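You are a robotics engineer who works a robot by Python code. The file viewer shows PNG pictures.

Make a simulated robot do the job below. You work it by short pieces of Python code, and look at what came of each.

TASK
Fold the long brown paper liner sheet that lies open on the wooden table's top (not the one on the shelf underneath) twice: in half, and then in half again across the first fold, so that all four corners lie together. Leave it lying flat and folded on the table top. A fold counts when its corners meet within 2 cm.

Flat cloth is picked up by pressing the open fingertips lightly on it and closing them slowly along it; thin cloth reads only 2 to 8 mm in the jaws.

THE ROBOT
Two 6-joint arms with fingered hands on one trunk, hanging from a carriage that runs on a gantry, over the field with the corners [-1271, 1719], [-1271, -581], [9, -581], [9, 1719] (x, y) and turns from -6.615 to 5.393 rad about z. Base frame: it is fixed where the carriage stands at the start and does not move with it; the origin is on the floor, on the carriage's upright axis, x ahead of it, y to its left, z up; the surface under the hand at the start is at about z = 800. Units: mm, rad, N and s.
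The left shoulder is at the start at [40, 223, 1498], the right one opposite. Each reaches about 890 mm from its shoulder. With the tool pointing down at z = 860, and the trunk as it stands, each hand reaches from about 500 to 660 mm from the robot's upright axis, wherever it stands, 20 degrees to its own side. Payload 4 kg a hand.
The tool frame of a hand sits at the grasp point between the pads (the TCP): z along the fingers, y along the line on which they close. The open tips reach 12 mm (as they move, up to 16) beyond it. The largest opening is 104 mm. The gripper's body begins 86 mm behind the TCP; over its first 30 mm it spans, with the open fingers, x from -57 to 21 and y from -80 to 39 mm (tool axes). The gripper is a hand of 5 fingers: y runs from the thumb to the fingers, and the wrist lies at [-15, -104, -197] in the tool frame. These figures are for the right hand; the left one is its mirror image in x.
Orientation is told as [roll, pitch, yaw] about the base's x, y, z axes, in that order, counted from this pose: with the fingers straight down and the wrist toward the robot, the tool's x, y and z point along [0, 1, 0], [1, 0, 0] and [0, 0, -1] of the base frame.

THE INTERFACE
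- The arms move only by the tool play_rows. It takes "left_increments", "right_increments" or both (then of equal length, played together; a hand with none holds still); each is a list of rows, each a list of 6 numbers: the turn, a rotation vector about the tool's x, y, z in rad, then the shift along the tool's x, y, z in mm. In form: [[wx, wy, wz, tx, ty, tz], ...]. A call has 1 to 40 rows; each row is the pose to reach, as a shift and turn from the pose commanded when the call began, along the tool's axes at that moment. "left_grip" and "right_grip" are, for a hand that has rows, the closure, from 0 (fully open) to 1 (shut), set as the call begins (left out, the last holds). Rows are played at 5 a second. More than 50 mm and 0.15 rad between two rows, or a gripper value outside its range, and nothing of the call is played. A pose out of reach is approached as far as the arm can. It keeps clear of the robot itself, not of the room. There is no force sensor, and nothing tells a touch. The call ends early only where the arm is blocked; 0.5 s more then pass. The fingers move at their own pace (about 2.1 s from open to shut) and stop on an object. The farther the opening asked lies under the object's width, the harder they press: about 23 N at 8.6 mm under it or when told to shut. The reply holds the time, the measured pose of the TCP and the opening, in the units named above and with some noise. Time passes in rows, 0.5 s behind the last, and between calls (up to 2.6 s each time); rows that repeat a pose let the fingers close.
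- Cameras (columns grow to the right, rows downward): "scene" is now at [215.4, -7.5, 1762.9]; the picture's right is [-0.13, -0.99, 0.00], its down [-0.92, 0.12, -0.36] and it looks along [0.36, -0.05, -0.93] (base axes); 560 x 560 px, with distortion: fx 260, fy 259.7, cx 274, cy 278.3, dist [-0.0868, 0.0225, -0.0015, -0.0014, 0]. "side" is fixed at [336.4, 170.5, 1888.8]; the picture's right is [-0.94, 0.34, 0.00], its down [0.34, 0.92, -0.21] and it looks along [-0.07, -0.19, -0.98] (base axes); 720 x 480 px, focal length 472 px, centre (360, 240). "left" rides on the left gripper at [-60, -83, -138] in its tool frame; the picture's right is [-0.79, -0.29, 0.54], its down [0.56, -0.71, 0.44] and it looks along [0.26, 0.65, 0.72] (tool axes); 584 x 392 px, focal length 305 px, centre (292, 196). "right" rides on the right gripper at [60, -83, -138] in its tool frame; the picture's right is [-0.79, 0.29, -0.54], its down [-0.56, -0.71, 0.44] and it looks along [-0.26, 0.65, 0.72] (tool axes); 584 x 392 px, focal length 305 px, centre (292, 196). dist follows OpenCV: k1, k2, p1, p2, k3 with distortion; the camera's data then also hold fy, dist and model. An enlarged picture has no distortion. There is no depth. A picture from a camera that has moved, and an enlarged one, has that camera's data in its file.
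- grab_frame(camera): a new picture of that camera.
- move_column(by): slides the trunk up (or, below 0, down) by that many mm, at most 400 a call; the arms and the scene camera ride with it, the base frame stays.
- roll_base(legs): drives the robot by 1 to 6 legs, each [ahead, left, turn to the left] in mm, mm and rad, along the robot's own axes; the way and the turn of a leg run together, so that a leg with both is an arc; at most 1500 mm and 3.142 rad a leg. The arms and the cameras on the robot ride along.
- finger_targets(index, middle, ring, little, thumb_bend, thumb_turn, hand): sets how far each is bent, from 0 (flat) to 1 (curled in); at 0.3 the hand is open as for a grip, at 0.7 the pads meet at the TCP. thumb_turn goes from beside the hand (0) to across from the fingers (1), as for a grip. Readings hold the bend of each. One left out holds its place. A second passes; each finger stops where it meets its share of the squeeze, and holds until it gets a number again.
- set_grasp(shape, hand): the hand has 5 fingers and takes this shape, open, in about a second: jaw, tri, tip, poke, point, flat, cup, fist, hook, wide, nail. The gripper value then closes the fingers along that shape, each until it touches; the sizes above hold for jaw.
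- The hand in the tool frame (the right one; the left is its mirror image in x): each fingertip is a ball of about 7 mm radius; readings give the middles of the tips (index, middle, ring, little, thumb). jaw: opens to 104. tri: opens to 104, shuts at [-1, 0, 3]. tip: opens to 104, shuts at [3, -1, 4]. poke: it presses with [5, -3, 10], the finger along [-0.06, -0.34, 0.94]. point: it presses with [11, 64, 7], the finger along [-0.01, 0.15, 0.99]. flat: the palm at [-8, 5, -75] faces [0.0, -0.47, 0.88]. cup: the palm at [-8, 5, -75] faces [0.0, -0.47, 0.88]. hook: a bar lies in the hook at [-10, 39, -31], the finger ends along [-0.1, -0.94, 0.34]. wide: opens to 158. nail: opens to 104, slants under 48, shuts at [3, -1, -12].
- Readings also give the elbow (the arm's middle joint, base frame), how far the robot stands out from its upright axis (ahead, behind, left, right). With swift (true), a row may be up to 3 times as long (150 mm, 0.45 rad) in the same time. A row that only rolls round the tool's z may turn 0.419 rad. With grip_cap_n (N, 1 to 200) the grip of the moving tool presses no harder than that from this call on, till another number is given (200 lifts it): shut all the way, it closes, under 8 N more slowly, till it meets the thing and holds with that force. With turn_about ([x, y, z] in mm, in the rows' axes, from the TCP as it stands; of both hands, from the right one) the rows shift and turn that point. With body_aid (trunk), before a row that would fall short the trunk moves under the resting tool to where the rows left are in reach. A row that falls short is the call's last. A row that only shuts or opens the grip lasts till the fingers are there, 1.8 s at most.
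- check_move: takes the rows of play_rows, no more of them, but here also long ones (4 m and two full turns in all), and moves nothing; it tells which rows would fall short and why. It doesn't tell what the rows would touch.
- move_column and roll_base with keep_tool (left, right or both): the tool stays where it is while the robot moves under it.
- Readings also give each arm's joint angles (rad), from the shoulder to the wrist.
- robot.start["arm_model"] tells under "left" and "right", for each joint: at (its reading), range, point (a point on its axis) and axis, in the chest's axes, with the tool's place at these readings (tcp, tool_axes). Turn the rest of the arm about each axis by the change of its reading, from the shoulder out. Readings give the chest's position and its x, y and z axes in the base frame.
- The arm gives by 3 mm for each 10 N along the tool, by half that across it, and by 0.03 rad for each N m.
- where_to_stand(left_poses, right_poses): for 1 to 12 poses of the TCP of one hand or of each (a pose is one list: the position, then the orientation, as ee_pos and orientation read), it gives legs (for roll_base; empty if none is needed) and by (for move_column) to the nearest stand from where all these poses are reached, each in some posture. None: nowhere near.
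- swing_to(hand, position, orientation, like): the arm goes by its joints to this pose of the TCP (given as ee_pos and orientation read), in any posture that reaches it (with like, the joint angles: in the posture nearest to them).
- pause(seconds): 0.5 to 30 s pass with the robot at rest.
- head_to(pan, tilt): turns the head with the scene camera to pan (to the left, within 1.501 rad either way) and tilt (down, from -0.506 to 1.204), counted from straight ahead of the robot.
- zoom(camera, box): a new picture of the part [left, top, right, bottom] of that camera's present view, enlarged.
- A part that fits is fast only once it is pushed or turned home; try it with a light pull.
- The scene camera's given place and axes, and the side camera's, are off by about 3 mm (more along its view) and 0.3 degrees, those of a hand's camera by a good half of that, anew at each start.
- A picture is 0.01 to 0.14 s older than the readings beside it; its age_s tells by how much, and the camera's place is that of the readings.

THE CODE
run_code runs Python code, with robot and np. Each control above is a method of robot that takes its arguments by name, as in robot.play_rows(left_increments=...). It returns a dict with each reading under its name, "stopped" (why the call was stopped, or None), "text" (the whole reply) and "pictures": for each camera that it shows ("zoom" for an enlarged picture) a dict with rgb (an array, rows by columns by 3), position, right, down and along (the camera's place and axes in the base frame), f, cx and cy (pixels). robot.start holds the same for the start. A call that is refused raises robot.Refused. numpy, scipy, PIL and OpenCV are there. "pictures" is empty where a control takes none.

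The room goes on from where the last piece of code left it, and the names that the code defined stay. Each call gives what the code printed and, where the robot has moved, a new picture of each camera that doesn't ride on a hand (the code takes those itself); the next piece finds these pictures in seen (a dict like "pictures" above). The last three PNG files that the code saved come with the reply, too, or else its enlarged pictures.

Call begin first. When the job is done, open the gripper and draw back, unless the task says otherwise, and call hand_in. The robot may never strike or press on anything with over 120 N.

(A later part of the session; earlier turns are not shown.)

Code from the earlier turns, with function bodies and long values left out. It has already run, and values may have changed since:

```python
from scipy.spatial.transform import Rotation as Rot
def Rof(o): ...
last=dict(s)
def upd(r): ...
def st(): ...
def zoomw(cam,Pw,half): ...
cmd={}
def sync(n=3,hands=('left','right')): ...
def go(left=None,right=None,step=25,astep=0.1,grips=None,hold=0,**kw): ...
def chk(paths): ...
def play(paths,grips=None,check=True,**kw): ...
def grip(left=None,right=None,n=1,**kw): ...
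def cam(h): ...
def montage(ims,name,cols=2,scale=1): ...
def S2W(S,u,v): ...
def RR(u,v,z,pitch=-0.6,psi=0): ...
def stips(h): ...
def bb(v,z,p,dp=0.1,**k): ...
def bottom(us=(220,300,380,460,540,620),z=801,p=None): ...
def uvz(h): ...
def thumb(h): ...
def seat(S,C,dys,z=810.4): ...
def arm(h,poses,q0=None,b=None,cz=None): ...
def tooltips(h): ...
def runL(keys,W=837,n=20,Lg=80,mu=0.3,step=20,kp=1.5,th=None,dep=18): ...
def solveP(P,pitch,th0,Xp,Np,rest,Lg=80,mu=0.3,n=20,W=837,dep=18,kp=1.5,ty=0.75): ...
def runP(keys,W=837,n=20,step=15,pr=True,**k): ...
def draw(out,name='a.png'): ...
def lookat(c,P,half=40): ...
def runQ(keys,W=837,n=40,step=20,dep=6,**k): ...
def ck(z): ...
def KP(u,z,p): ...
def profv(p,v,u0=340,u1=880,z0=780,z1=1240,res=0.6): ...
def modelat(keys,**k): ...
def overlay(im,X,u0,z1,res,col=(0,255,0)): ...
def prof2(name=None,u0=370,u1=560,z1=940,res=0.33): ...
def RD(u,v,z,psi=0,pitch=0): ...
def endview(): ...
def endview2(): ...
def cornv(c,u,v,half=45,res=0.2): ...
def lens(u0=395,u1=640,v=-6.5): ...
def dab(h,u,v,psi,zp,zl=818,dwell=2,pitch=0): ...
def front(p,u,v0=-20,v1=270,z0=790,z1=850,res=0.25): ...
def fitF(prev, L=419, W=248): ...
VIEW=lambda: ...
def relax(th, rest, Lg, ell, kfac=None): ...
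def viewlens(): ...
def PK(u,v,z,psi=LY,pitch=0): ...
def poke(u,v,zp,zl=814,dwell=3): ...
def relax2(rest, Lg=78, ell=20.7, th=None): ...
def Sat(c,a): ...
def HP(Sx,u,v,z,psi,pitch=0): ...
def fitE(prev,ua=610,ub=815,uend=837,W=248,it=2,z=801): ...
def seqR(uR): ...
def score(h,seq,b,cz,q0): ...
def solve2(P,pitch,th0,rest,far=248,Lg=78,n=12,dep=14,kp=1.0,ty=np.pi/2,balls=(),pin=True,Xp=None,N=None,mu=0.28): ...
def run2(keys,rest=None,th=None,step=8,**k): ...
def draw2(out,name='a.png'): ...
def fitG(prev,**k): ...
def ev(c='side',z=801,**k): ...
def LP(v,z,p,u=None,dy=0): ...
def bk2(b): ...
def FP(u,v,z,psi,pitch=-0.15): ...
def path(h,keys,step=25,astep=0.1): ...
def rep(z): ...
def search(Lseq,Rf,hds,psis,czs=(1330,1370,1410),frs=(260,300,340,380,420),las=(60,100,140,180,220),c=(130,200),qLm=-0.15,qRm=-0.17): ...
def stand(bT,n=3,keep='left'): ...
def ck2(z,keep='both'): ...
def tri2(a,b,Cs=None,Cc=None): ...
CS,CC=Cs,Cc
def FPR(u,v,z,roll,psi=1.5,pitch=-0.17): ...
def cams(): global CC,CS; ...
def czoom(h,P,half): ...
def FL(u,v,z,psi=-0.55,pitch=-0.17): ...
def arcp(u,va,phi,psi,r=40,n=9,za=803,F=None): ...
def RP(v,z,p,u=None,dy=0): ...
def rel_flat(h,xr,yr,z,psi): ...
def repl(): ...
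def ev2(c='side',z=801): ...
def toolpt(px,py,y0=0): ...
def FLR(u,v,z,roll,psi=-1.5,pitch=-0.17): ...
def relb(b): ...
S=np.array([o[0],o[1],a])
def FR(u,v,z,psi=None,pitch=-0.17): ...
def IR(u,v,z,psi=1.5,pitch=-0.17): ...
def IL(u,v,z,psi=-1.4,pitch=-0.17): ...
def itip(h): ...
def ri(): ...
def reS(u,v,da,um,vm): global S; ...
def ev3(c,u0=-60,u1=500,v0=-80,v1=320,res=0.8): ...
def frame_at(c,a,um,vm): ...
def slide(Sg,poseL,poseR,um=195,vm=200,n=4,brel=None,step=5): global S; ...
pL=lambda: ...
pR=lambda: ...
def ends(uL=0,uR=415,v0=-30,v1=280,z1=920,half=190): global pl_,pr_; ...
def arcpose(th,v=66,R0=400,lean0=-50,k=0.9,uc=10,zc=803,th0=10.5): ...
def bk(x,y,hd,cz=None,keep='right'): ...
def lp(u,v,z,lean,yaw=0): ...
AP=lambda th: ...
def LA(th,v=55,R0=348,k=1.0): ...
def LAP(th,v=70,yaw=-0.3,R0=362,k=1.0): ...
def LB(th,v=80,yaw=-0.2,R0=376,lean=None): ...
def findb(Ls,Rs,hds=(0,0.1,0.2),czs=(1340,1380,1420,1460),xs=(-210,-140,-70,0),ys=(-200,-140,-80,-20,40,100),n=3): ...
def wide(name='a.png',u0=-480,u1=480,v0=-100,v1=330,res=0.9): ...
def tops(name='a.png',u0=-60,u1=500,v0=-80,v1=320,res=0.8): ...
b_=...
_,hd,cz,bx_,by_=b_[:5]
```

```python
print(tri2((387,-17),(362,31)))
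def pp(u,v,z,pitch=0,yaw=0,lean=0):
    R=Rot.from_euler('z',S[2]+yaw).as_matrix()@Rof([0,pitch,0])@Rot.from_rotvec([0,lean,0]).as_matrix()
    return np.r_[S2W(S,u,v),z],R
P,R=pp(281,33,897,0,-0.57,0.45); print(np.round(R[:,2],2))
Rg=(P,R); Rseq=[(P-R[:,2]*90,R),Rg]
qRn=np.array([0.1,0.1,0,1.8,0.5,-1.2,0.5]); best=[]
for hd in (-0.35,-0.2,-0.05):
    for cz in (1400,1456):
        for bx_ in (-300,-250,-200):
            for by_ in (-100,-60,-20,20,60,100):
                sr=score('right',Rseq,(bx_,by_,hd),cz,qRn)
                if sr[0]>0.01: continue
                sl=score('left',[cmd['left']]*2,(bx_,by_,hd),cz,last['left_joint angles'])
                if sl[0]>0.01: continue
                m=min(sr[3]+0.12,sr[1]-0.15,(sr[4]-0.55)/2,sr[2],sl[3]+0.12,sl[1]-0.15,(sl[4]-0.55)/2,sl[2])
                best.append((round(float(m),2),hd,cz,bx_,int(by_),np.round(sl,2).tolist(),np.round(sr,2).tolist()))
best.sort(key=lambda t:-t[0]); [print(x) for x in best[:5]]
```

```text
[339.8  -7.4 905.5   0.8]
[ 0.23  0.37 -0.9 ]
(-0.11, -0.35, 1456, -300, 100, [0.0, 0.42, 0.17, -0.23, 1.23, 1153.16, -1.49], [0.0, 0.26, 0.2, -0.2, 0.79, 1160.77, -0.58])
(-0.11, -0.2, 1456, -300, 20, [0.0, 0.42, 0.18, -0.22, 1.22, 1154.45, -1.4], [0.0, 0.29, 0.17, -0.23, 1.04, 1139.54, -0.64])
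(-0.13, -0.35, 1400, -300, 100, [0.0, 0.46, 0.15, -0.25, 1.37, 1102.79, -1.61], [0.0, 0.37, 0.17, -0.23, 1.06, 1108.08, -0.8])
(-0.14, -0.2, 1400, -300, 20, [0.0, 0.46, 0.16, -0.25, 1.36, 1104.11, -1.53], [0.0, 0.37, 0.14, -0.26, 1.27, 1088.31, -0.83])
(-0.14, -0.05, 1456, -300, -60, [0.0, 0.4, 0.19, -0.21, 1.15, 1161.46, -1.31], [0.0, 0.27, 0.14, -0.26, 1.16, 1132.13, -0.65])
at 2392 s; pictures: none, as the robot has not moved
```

```python
go(left=RR(-95,42,960,0.38,0.95),step=5,astep=0.05)
P,R=pp(285,30,895,0,-0.57,0.62); Rg=(P,R); Rseq=[(P-R[:,2]*70+np.array([0,0,30]),R),Rg]
best=[]
for hd in (-0.35,-0.2,-0.05):
    for cz in (1420,1456):
        for bx_ in (-300,-250,-200):
            for by_ in (-80,-40,0,40,80,120):
                sr=score('right',Rseq,(bx_,by_,hd),cz,qRn)
                if sr[0]>0.01: continue
                sl=score('left',[cmd['left']]*2,(bx_,by_,hd),cz,last['left_joint angles'])
                if sl[0]>0.01: continue
                m=min(sr[3]+0.12,sr[1]-0.15,(sr[4]-0.55)/2,sr[2],sl[3]+0.12,sl[1]-0.15,(sl[4]-0.55)/2,sl[2])
                best.append((round(float(m),2),hd,cz,bx_,int(by_),np.round(sl,2).tolist(),np.round(sr,2).tolist()))
best.sort(key=lambda t:-t[0]); [print(x) for x in best[:4]]
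_,hd,cz,bx_,by_=best[0][:5]
bk(bx_,by_,hd,cz,keep='left')
print(chk({'right':path('right',[(Rseq[0][0]+np.array([0,-40,40]),R)]+Rseq)}))
cams(); print(CS,CC)
tops(u0=-350,u1=450,v0=-300,v1=320,res=1.0)
```

```text
(-0.0, -0.35, 1456, -300, 120, [0.0, 0.43, 0.28, -0.12, 1.25, 1158.98, -1.63], [0.0, 0.21, 0.3, -0.11, 0.79, 1155.45, -0.57])
(-0.01, -0.35, 1420, -300, 120, [0.0, 0.46, 0.27, -0.13, 1.35, 1126.05, -1.73], [0.0, 0.29, 0.28, -0.12, 0.99, 1119.61, -0.7])
(-0.01, -0.2, 1456, -300, 40, [0.0, 0.41, 0.28, -0.12, 1.19, 1165.86, -1.57], [0.0, 0.3, 0.27, -0.13, 1.09, 1129.8, -0.59])
(-0.03, -0.2, 1420, -300, 40, [0.0, 0.44, 0.27, -0.13, 1.29, 1132.72, -1.67], [0.0, 0.35, 0.26, -0.15, 1.24, 1095.02, -0.71])
[-302.8, 122.5, -0.359] None [ 325.1 -279.4 1015.9] [-97.   38.6 959.1]
[]
[-100.5   84.4 1888.8] [  23.9 -349.7 1721.3]
at 2404 s; pictures: scene, side, a.png
```

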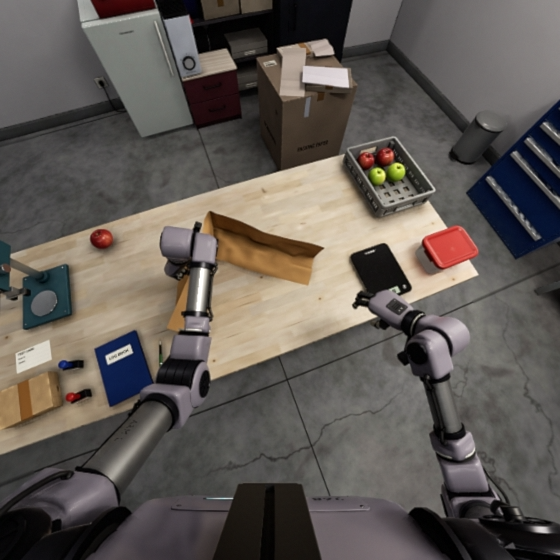

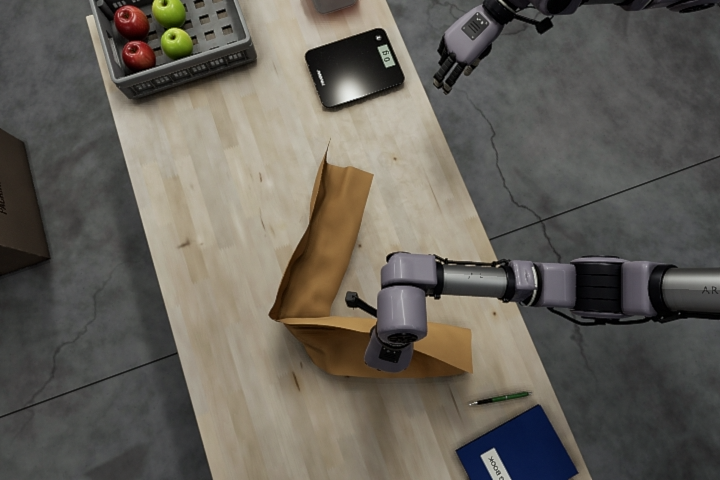

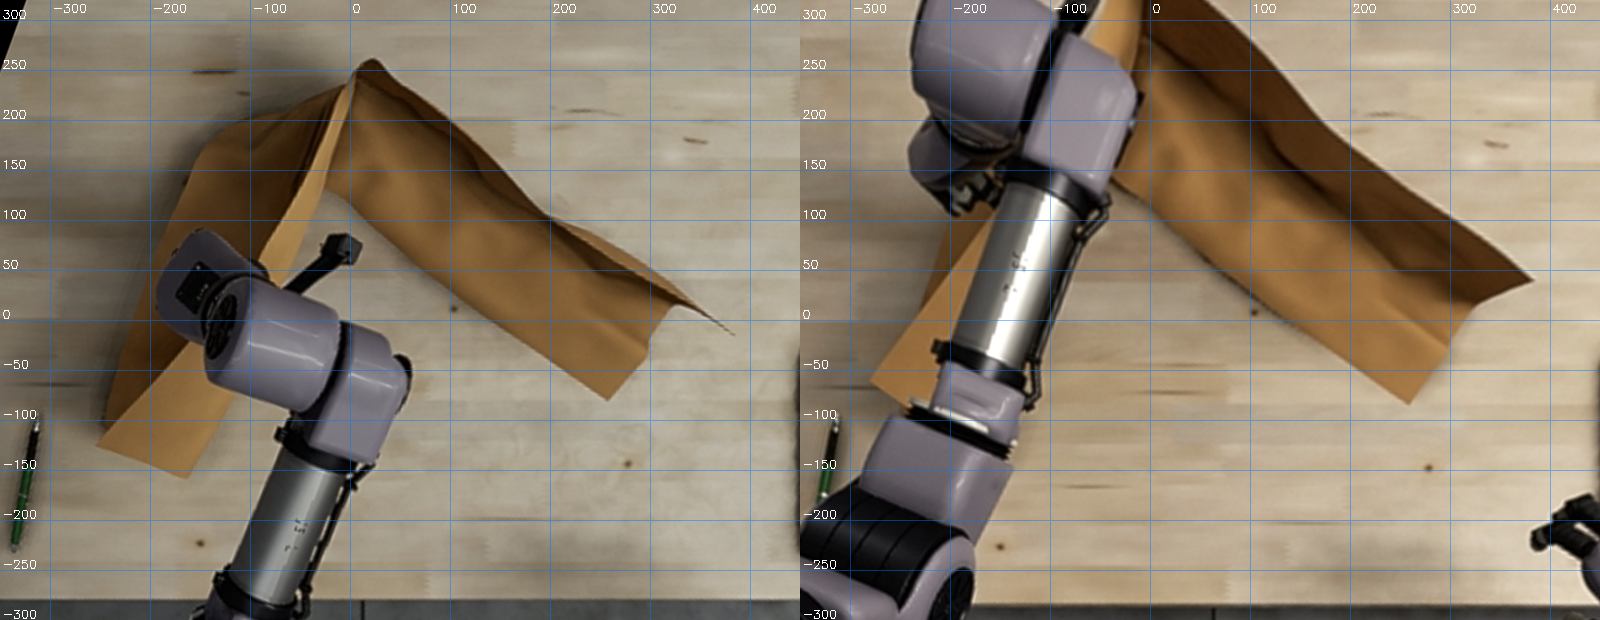

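```python
P,R=pp(283,32,893,0,-0.57,0.62); Rg=(P,R); Rseq=[(P-R[:,2]*70+np.array([0,0,30]),R),(P-R[:,2]*35,R),Rg]
play({'right':path('right',[(Rseq[0][0]+np.array([0,-40,40]),R),Rseq[0]],step=25)})
play({'right':path('right',Rseq[1:],step=6)})
p0=cam('right')
grip(right=1.0,n=8,grip_cap_n=7)
montage([p0,cam('right')],'b.png')
st()
tops(u0=-350,u1=450,v0=-300,v1=320,res=1.0)
```

```text
left [290.5, 166.9, 959.0] [0.002, 0.381, 0.955] w 0.1 q [0.424, -0.117, 0.0, 1.267, -0.367, -1.634, 1.319]
right [286.3, -214.3, 892.9] [0.623, -0.001, -0.569] w 0.0 q [0.572, -0.108, 0.0, 0.735, 0.452, -0.545, 0.152]
base [-302.8, 122.5, -0.359] chest [-300.9, 120.6, 1456.8] t 2415.8
at 2416 s; pictures: scene, side, b.png, a.png
```

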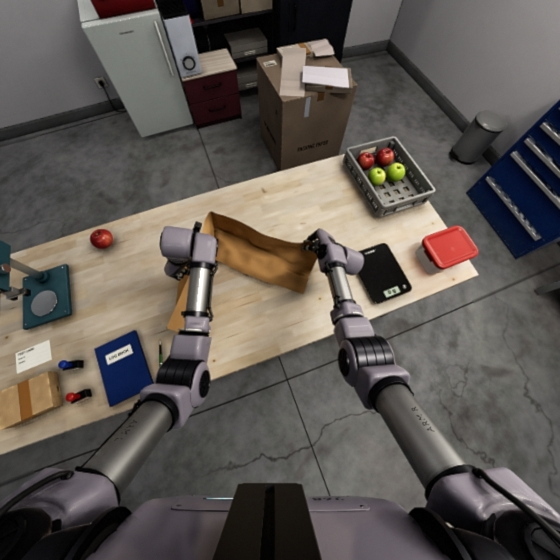

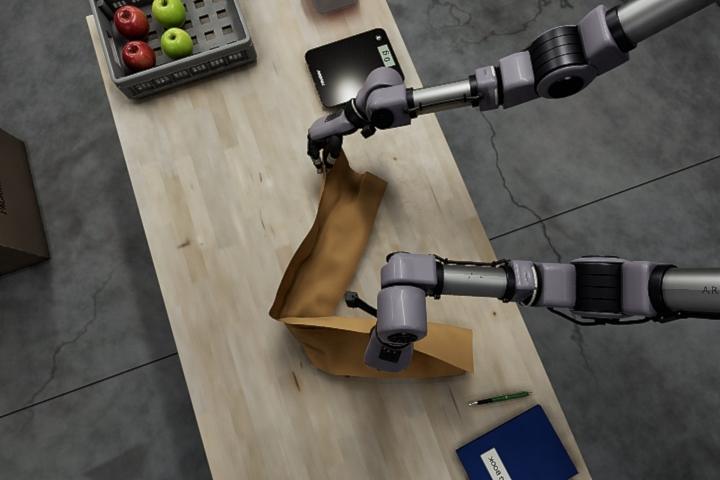

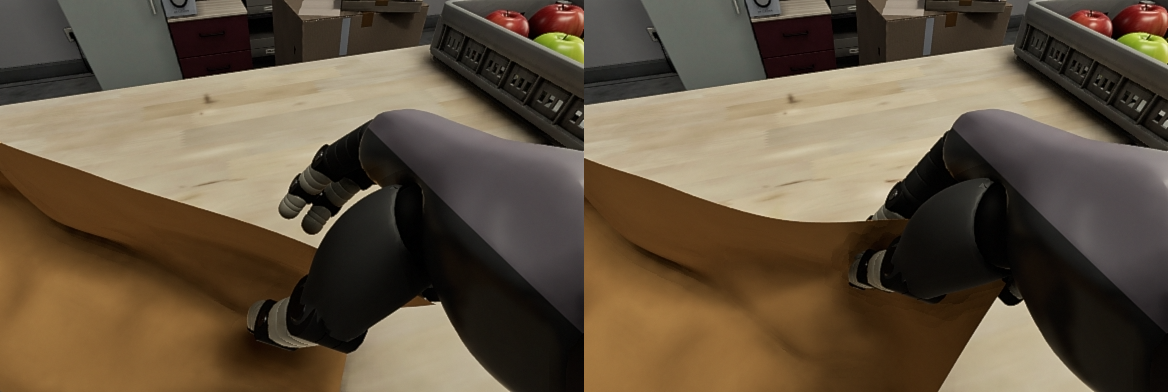

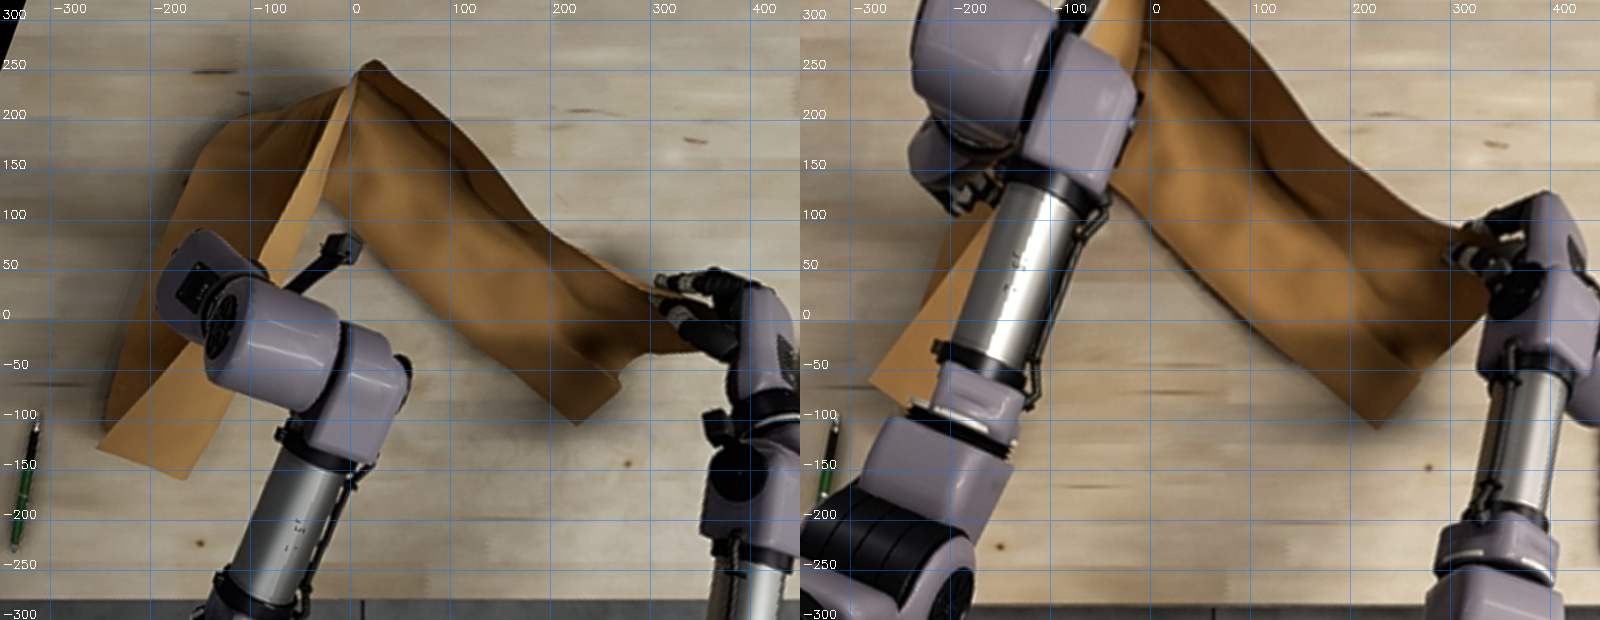

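```python
def spread(f,dL=219,dR=343):
    c=np.array([10,235.])*(1-f)+np.array([-15,140.])*f
    aL=np.arctan2(193,105)*(1-f); aR=np.arctan2(203,273)*(1-f)
    zl=960+(1045-960)*min(1,f*1.5); zr=893+(1045-893)*min(1,f*1.3)
    pl=c+dL*np.array([-np.cos(aL),-np.sin(aL)]); pr=c+dR*np.array([np.cos(aR),-np.sin(aR)])
    return RR(pl[0],pl[1],zl,0.38*(1-f)+0.1*f,0.95*(1-f)),pp(pr[0],pr[1],zr,0,-0.57*(1-f),0.62)
for f in (0.1,0.2,0.3,0.4):
    l,r=spread(f); go(left=l,right=r,step=10,astep=0.05)
a0=zoomw('scene',np.r_[S2W(S,0,100),900],150)
bk(-250,50,-0.15,1480,keep='both')
for f in (0.5,0.6,0.7,0.8):
    l,r=spread(f); go(left=l,right=r,step=10,astep=0.05)
st()
montage([a0,zoomw('scene',np.r_[S2W(S,0,100),900],170),zoomw('side',np.r_[S2W(S,0,100),900],200)],'a.png',cols=3,scale=0.8)
```

```text
col None 1478.6 [-174.9   67.1 1011.9] [319.5  69.3 971.4]
[-252.2, 46.0, -0.15] None [319.5  69.3 971.4] [-174.9   67.1 1011.9]
left [364.1, 293.6, 1043.8] [-0.003, 0.16, 0.188] w 0.1 q [0.405, 0.096, 0.0, 1.496, -0.058, -1.436, 0.314]
right [367.6, -259.2, 1042.7] [0.625, 0.0, -0.115] w 0.0 q [0.559, 0.148, 0.0, 1.189, 0.738, -1.122, 0.04]
base [-252.2, 46.0, -0.15] chest [-251.6, 49.0, 1478.6] t 2437.5
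at 2439 s; pictures: scene, side, a.png
```

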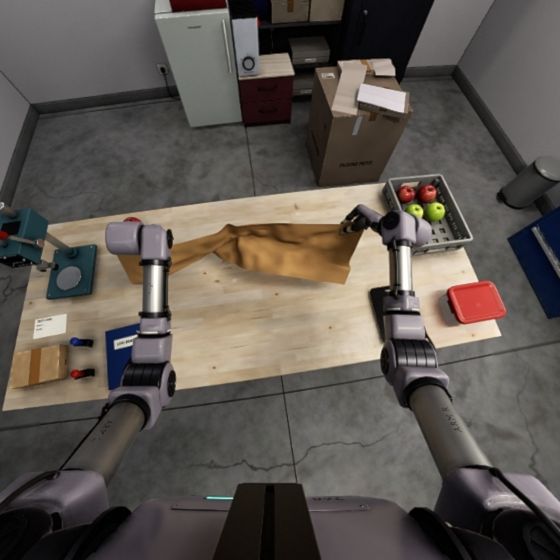

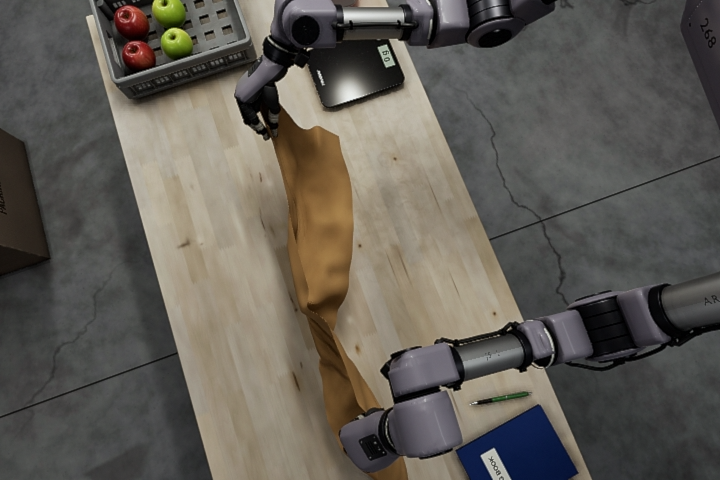

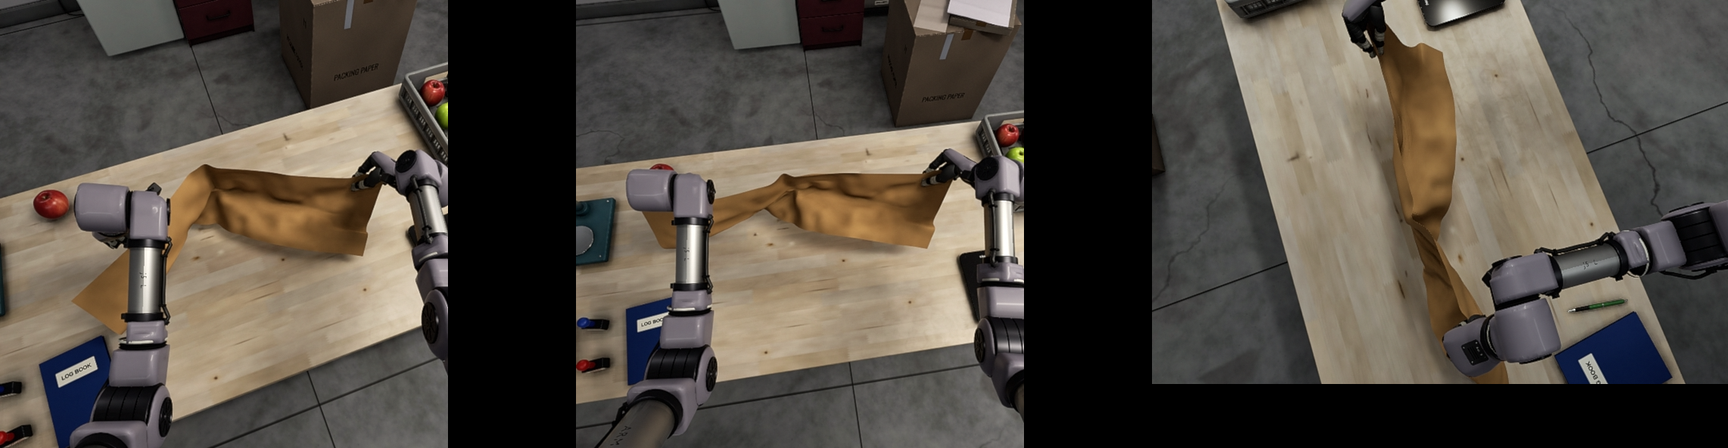

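```python
for f in (0.9,1.0):
    l,r=spread(f); go(left=l,right=r,step=10,astep=0.05)
print(np.array(last['left_ee_pos'])-cmd['left'][0],np.array(last['right_ee_pos'])-cmd['right'][0])
go(left=RR(-240,140,1045,0.1,0),step=2,hold=3)
print(np.array(last['left_ee_pos'])-cmd['left'][0],np.array(last['right_ee_pos'])-cmd['right'][0])
upd(robot.pause(seconds=8))
montage([zoomw('scene',np.r_[S2W(S,0,100),930],150),zoomw('side',np.r_[S2W(S,0,100),900],220)],'a.png',cols=2,scale=1.2)
montage([cam('left'),cam('right')],'b.png',scale=1.3)
```

```text
[-0.6 -0.8 -1.8] [-0.8 -0.9  0.8]
[ 0.  -0.4 -1.6] [-1.  -0.8  0.6]
at 2451 s; pictures: scene, side, a.png, b.png
```

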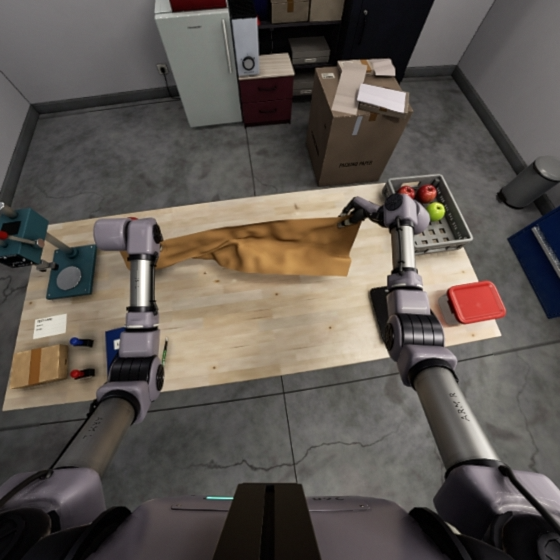

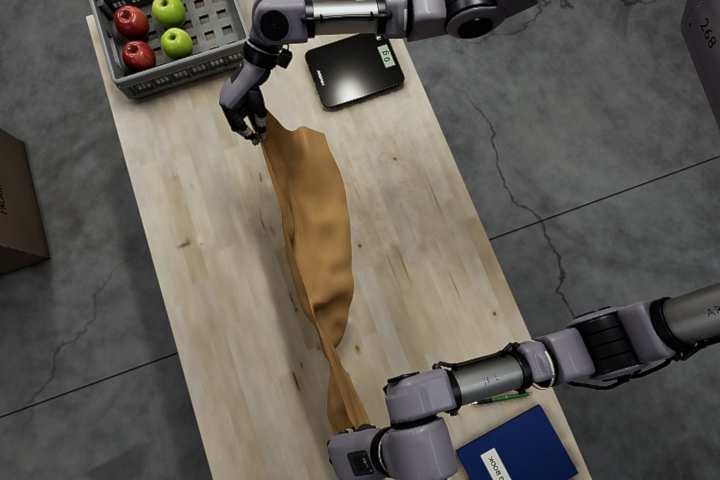

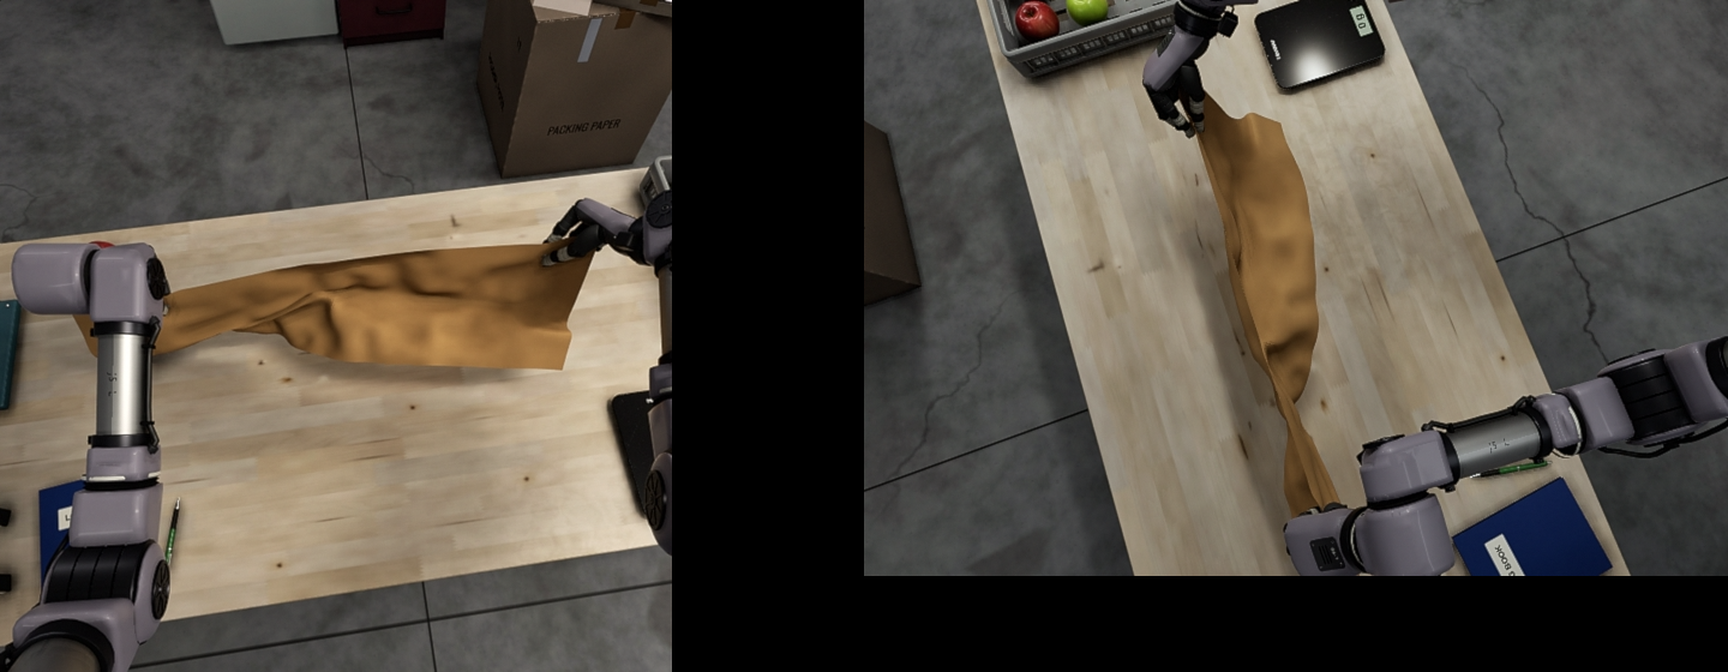

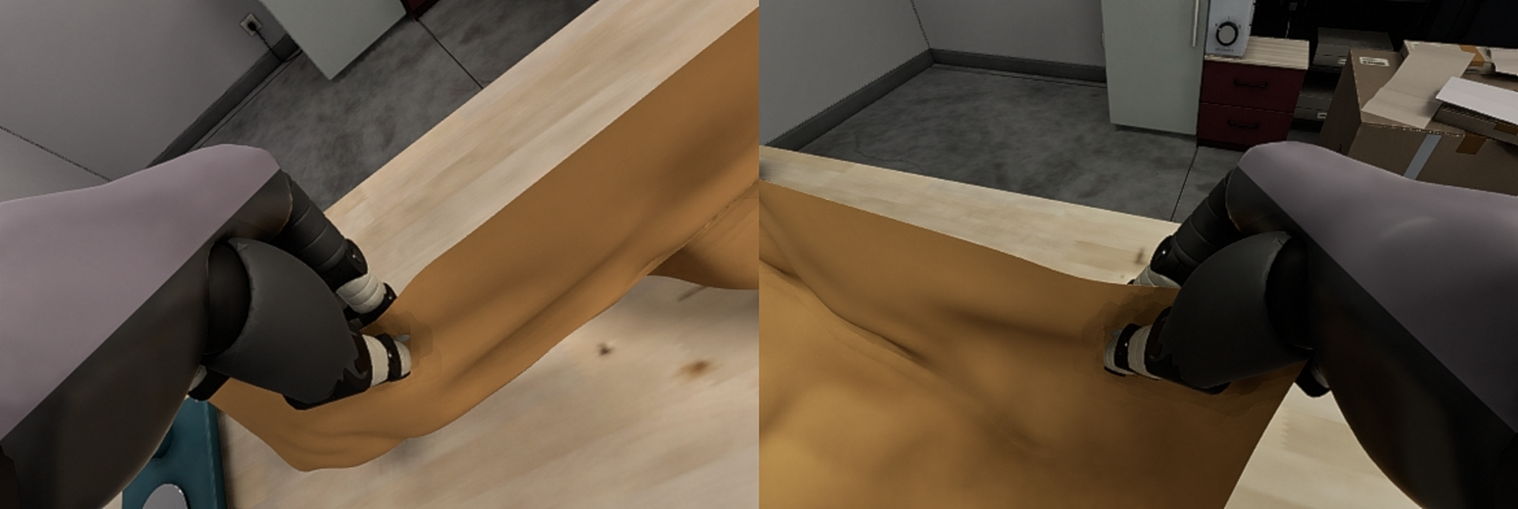

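```python
def both(v,z,p,uL=-239,uR=328): return RR(uL,v,z,p,0),pp(uR,v,z,p,0,0.62)
ks=[(140,1045,0),(130,1030,-0.6),(120,1020,-1.05),(60,950,-1.1),(-5,905,-1.0)]
Ls=[both(*k)[0] for k in ks]; Rs=[both(*k)[1] for k in ks]
b_=findb(Ls[:3],Rs[:3],hds=(0,),czs=(1380,1430,1480),xs=(-400,-350,-300,-250),ys=(-40,0,40))
b_=findb(Ls[2:],Rs[2:],hds=(0,),czs=(1250,1300,1350,1400),xs=(-480,-430,-380,-330),ys=(-40,0,40))
```

```text
(-0.04, 0, 1480, -250, 0, [0.0, 0.11, 0.48, 0.08, 1.14, 1142.59, 0.43], [0.0, 0.17, 0.36, 0.24, 0.83, 1170.76, -0.59])
(-0.06, 0, 1380, -300, 0, [0.0, 0.09, 0.48, 0.08, 1.24, 1051.22, 0.13], [0.0, 0.17, 0.61, 0.23, 1.19, 1084.49, -0.56])
(-0.07, 0, 1480, -250, 40, [0.0, 0.08, 0.4, -0.0, 1.18, 1140.73, 0.4], [0.0, 0.13, 0.34, 0.31, 0.67, 1184.0, -0.64])
(0.01, 0, 1400, -330, -40, [0.0, 0.18, 0.55, 0.15, 0.98, 1061.54, 0.54], [0.0, 0.16, 0.36, 0.28, 0.78, 1083.06, -0.71])
(-0.03, 0, 1400, -330, 0, [0.0, 0.15, 0.48, 0.07, 1.04, 1057.65, 0.5], [0.0, 0.12, 0.33, 0.34, 0.65, 1093.63, -0.79])
(-0.04, 0, 1350, -380, 0, [0.0, 0.11, 0.48, 0.07, 1.05, 1012.84, 0.38], [0.0, 0.12, 0.43, 0.32, 0.68, 1052.21, -0.78])
at 2451 s; pictures: none, as the robot has not moved
```

```python
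import time, inspect
import dis
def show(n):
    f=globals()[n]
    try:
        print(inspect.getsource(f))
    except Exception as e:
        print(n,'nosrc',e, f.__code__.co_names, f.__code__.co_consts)
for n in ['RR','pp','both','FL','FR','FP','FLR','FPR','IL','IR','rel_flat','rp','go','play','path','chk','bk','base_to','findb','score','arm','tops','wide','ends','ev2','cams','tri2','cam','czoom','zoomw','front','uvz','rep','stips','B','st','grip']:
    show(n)
```

```text
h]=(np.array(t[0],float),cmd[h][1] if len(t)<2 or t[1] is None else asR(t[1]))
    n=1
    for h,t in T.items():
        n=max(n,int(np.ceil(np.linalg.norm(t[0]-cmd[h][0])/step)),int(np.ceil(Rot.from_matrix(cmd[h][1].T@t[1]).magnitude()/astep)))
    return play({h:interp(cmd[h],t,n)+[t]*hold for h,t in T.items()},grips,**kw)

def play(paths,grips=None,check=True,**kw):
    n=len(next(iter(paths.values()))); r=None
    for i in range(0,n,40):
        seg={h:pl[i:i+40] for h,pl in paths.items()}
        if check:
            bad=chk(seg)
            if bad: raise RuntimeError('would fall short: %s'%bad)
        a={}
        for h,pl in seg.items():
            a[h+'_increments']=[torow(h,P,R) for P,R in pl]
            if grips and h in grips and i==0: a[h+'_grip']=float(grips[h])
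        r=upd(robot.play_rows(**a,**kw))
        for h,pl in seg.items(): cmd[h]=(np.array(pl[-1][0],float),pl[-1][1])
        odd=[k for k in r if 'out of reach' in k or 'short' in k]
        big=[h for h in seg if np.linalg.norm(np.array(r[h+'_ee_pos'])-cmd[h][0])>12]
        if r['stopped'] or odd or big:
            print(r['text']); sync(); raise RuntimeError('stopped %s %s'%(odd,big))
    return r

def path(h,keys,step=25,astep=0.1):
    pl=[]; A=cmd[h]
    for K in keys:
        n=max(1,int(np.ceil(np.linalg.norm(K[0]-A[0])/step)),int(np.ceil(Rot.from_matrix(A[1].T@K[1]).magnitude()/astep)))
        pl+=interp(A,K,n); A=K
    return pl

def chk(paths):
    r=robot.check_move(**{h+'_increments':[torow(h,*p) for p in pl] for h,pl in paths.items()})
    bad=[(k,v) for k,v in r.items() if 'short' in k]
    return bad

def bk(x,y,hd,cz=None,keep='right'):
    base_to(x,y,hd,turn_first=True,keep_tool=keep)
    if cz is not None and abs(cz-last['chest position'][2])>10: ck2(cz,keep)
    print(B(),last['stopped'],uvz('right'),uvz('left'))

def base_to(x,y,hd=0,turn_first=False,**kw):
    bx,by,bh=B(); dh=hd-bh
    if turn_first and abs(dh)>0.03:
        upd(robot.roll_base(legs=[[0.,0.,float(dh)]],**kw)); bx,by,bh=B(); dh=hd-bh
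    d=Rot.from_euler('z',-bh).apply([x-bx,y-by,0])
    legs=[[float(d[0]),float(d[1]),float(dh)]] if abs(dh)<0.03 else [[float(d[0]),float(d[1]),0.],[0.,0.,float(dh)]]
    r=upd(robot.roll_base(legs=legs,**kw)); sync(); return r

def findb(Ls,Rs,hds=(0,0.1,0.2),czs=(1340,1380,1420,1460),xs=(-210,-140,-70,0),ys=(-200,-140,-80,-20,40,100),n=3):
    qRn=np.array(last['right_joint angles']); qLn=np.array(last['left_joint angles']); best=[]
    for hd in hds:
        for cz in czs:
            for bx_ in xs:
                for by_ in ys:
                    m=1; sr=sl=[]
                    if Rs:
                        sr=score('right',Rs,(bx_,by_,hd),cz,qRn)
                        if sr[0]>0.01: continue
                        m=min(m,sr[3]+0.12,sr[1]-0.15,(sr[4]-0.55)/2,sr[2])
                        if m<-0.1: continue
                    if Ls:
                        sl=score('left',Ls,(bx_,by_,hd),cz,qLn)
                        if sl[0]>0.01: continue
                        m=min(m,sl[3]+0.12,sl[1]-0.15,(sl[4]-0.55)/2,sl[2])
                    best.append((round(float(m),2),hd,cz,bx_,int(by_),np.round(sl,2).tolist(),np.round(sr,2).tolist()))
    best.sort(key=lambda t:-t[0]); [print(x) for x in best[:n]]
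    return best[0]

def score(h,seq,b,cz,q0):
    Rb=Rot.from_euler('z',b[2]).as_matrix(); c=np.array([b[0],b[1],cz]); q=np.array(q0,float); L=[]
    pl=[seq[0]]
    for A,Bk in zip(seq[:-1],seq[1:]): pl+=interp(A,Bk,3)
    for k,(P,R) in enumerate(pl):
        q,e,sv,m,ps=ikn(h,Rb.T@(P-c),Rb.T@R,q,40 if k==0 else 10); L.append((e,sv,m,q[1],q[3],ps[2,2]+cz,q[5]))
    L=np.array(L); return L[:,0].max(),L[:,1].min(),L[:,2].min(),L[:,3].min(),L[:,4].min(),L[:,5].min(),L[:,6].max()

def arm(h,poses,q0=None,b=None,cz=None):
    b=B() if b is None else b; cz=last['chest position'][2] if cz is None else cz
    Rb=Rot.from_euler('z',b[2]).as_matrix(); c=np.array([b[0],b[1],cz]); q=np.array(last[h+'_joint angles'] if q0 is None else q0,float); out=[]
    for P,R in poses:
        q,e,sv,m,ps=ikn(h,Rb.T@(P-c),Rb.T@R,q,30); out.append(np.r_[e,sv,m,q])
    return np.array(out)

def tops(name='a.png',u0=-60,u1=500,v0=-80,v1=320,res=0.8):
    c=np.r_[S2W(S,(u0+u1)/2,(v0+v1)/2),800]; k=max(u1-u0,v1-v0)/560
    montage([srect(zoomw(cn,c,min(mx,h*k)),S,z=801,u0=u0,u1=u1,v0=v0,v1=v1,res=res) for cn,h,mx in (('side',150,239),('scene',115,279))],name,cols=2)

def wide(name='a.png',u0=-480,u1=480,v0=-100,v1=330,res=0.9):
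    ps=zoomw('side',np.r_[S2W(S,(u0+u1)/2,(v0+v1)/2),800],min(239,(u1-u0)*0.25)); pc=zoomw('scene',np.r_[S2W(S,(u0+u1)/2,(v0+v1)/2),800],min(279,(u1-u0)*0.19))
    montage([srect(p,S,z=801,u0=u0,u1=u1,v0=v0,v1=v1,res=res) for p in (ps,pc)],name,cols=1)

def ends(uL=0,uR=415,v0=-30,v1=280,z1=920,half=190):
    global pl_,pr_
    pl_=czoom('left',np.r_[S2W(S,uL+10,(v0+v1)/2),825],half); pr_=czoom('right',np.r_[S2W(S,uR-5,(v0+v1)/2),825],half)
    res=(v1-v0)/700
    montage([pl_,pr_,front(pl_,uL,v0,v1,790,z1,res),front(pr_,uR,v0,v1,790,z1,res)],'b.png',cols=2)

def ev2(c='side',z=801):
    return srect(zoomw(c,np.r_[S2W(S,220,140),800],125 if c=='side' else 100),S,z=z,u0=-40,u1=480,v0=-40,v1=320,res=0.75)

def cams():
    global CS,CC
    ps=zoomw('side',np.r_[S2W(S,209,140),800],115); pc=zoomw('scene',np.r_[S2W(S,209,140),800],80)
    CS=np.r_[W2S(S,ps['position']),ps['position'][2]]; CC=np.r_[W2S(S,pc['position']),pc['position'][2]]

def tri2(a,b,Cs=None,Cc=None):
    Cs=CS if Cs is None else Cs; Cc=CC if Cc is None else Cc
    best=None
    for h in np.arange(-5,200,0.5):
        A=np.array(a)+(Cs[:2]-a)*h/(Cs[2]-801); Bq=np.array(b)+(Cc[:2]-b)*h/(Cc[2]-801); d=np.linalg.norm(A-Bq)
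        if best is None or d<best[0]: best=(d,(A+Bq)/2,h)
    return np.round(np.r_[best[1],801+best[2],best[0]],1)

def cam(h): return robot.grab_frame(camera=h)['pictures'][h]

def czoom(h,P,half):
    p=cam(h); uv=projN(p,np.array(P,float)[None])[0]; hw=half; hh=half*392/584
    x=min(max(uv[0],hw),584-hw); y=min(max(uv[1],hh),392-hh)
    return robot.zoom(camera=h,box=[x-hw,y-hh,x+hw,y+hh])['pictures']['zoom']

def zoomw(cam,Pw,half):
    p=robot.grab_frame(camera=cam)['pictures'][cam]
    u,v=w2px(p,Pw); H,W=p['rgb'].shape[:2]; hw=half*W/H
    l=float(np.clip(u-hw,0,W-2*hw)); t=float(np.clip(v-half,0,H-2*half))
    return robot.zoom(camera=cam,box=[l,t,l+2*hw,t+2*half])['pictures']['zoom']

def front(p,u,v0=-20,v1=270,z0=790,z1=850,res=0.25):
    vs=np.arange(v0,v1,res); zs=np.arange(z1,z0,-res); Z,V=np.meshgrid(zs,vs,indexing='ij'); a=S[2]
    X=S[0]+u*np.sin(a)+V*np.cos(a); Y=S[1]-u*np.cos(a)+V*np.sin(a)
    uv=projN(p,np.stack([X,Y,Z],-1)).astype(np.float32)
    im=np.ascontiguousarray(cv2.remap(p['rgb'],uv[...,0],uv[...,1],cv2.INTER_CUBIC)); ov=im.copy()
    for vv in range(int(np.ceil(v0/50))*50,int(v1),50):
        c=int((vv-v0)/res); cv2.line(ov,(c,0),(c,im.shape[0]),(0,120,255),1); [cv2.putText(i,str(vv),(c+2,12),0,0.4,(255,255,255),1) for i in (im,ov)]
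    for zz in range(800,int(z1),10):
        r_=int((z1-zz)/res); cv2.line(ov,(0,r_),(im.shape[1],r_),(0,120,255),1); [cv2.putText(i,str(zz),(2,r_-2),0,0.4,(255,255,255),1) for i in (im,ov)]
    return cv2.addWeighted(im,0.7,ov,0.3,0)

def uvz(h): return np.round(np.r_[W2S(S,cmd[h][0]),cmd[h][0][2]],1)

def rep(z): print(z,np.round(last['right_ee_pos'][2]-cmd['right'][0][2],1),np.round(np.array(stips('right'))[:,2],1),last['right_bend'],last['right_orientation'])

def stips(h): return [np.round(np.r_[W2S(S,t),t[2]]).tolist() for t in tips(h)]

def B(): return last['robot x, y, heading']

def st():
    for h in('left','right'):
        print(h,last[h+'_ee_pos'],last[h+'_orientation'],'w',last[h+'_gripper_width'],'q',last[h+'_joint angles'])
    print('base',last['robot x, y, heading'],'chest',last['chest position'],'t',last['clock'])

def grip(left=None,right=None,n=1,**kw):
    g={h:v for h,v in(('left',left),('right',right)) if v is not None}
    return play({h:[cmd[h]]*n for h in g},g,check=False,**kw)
at 2451 s; pictures: none, as the robot has not moved
```

```python
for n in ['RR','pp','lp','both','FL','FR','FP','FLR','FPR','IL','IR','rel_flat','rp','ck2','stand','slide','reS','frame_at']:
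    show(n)
st()
ims=[robot.grab_frame(camera=c)['pictures'][c] for c in ('scene','side','left','right')]
montage(ims,'a.png',cols=2)
```

```text
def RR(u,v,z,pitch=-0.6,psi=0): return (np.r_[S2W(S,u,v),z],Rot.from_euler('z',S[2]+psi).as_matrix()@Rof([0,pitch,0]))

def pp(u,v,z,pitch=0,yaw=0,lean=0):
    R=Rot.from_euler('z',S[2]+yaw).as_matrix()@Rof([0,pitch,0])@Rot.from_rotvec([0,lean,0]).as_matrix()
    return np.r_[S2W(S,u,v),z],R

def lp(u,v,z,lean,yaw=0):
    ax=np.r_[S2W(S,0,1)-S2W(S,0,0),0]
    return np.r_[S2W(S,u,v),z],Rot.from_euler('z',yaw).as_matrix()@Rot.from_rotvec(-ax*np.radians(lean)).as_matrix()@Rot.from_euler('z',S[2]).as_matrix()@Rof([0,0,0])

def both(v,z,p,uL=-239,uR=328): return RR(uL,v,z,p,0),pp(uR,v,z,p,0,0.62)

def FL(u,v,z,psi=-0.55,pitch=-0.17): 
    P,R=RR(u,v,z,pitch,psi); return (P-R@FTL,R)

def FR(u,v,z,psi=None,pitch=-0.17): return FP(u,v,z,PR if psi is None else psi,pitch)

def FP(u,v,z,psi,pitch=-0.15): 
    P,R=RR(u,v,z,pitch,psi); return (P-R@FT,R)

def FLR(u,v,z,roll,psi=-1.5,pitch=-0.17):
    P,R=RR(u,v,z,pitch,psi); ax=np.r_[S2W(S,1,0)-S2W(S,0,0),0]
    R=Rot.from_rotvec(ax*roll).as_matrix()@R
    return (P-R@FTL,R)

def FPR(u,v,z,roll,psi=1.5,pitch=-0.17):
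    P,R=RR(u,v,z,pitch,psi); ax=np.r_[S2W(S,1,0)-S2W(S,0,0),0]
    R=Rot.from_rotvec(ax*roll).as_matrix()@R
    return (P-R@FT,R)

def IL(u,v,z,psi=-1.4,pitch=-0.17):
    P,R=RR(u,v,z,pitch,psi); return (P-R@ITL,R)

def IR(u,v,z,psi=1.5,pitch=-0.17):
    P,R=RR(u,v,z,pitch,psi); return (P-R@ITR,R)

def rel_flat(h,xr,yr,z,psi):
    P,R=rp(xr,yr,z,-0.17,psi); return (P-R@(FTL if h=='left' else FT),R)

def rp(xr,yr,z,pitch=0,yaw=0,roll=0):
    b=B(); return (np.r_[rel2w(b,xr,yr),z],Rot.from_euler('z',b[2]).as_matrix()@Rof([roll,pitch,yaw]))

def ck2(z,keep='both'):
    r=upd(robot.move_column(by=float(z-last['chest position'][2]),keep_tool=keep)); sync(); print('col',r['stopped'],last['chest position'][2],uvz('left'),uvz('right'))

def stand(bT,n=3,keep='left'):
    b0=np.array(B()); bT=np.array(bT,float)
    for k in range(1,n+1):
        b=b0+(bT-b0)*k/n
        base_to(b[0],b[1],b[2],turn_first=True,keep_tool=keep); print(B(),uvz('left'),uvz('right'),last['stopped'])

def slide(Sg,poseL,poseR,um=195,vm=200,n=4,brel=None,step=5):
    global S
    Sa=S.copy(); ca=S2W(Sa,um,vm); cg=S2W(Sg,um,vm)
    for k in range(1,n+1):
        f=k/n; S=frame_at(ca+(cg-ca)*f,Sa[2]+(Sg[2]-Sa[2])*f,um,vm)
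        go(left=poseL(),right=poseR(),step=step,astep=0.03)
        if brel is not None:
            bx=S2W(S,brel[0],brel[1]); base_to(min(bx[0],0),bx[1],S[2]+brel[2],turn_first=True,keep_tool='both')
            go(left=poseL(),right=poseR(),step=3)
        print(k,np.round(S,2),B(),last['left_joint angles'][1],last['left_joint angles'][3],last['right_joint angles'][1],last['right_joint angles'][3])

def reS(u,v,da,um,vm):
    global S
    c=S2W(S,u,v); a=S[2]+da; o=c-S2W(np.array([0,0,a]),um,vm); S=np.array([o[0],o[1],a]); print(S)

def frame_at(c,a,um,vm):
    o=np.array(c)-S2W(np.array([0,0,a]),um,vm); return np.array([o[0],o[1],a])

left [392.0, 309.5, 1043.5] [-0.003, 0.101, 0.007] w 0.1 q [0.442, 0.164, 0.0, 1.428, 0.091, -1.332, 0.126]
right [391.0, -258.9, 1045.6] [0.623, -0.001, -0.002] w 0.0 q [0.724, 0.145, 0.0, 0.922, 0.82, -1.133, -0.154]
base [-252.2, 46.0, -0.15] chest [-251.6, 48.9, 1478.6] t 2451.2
at 2451 s; pictures: a.png
```

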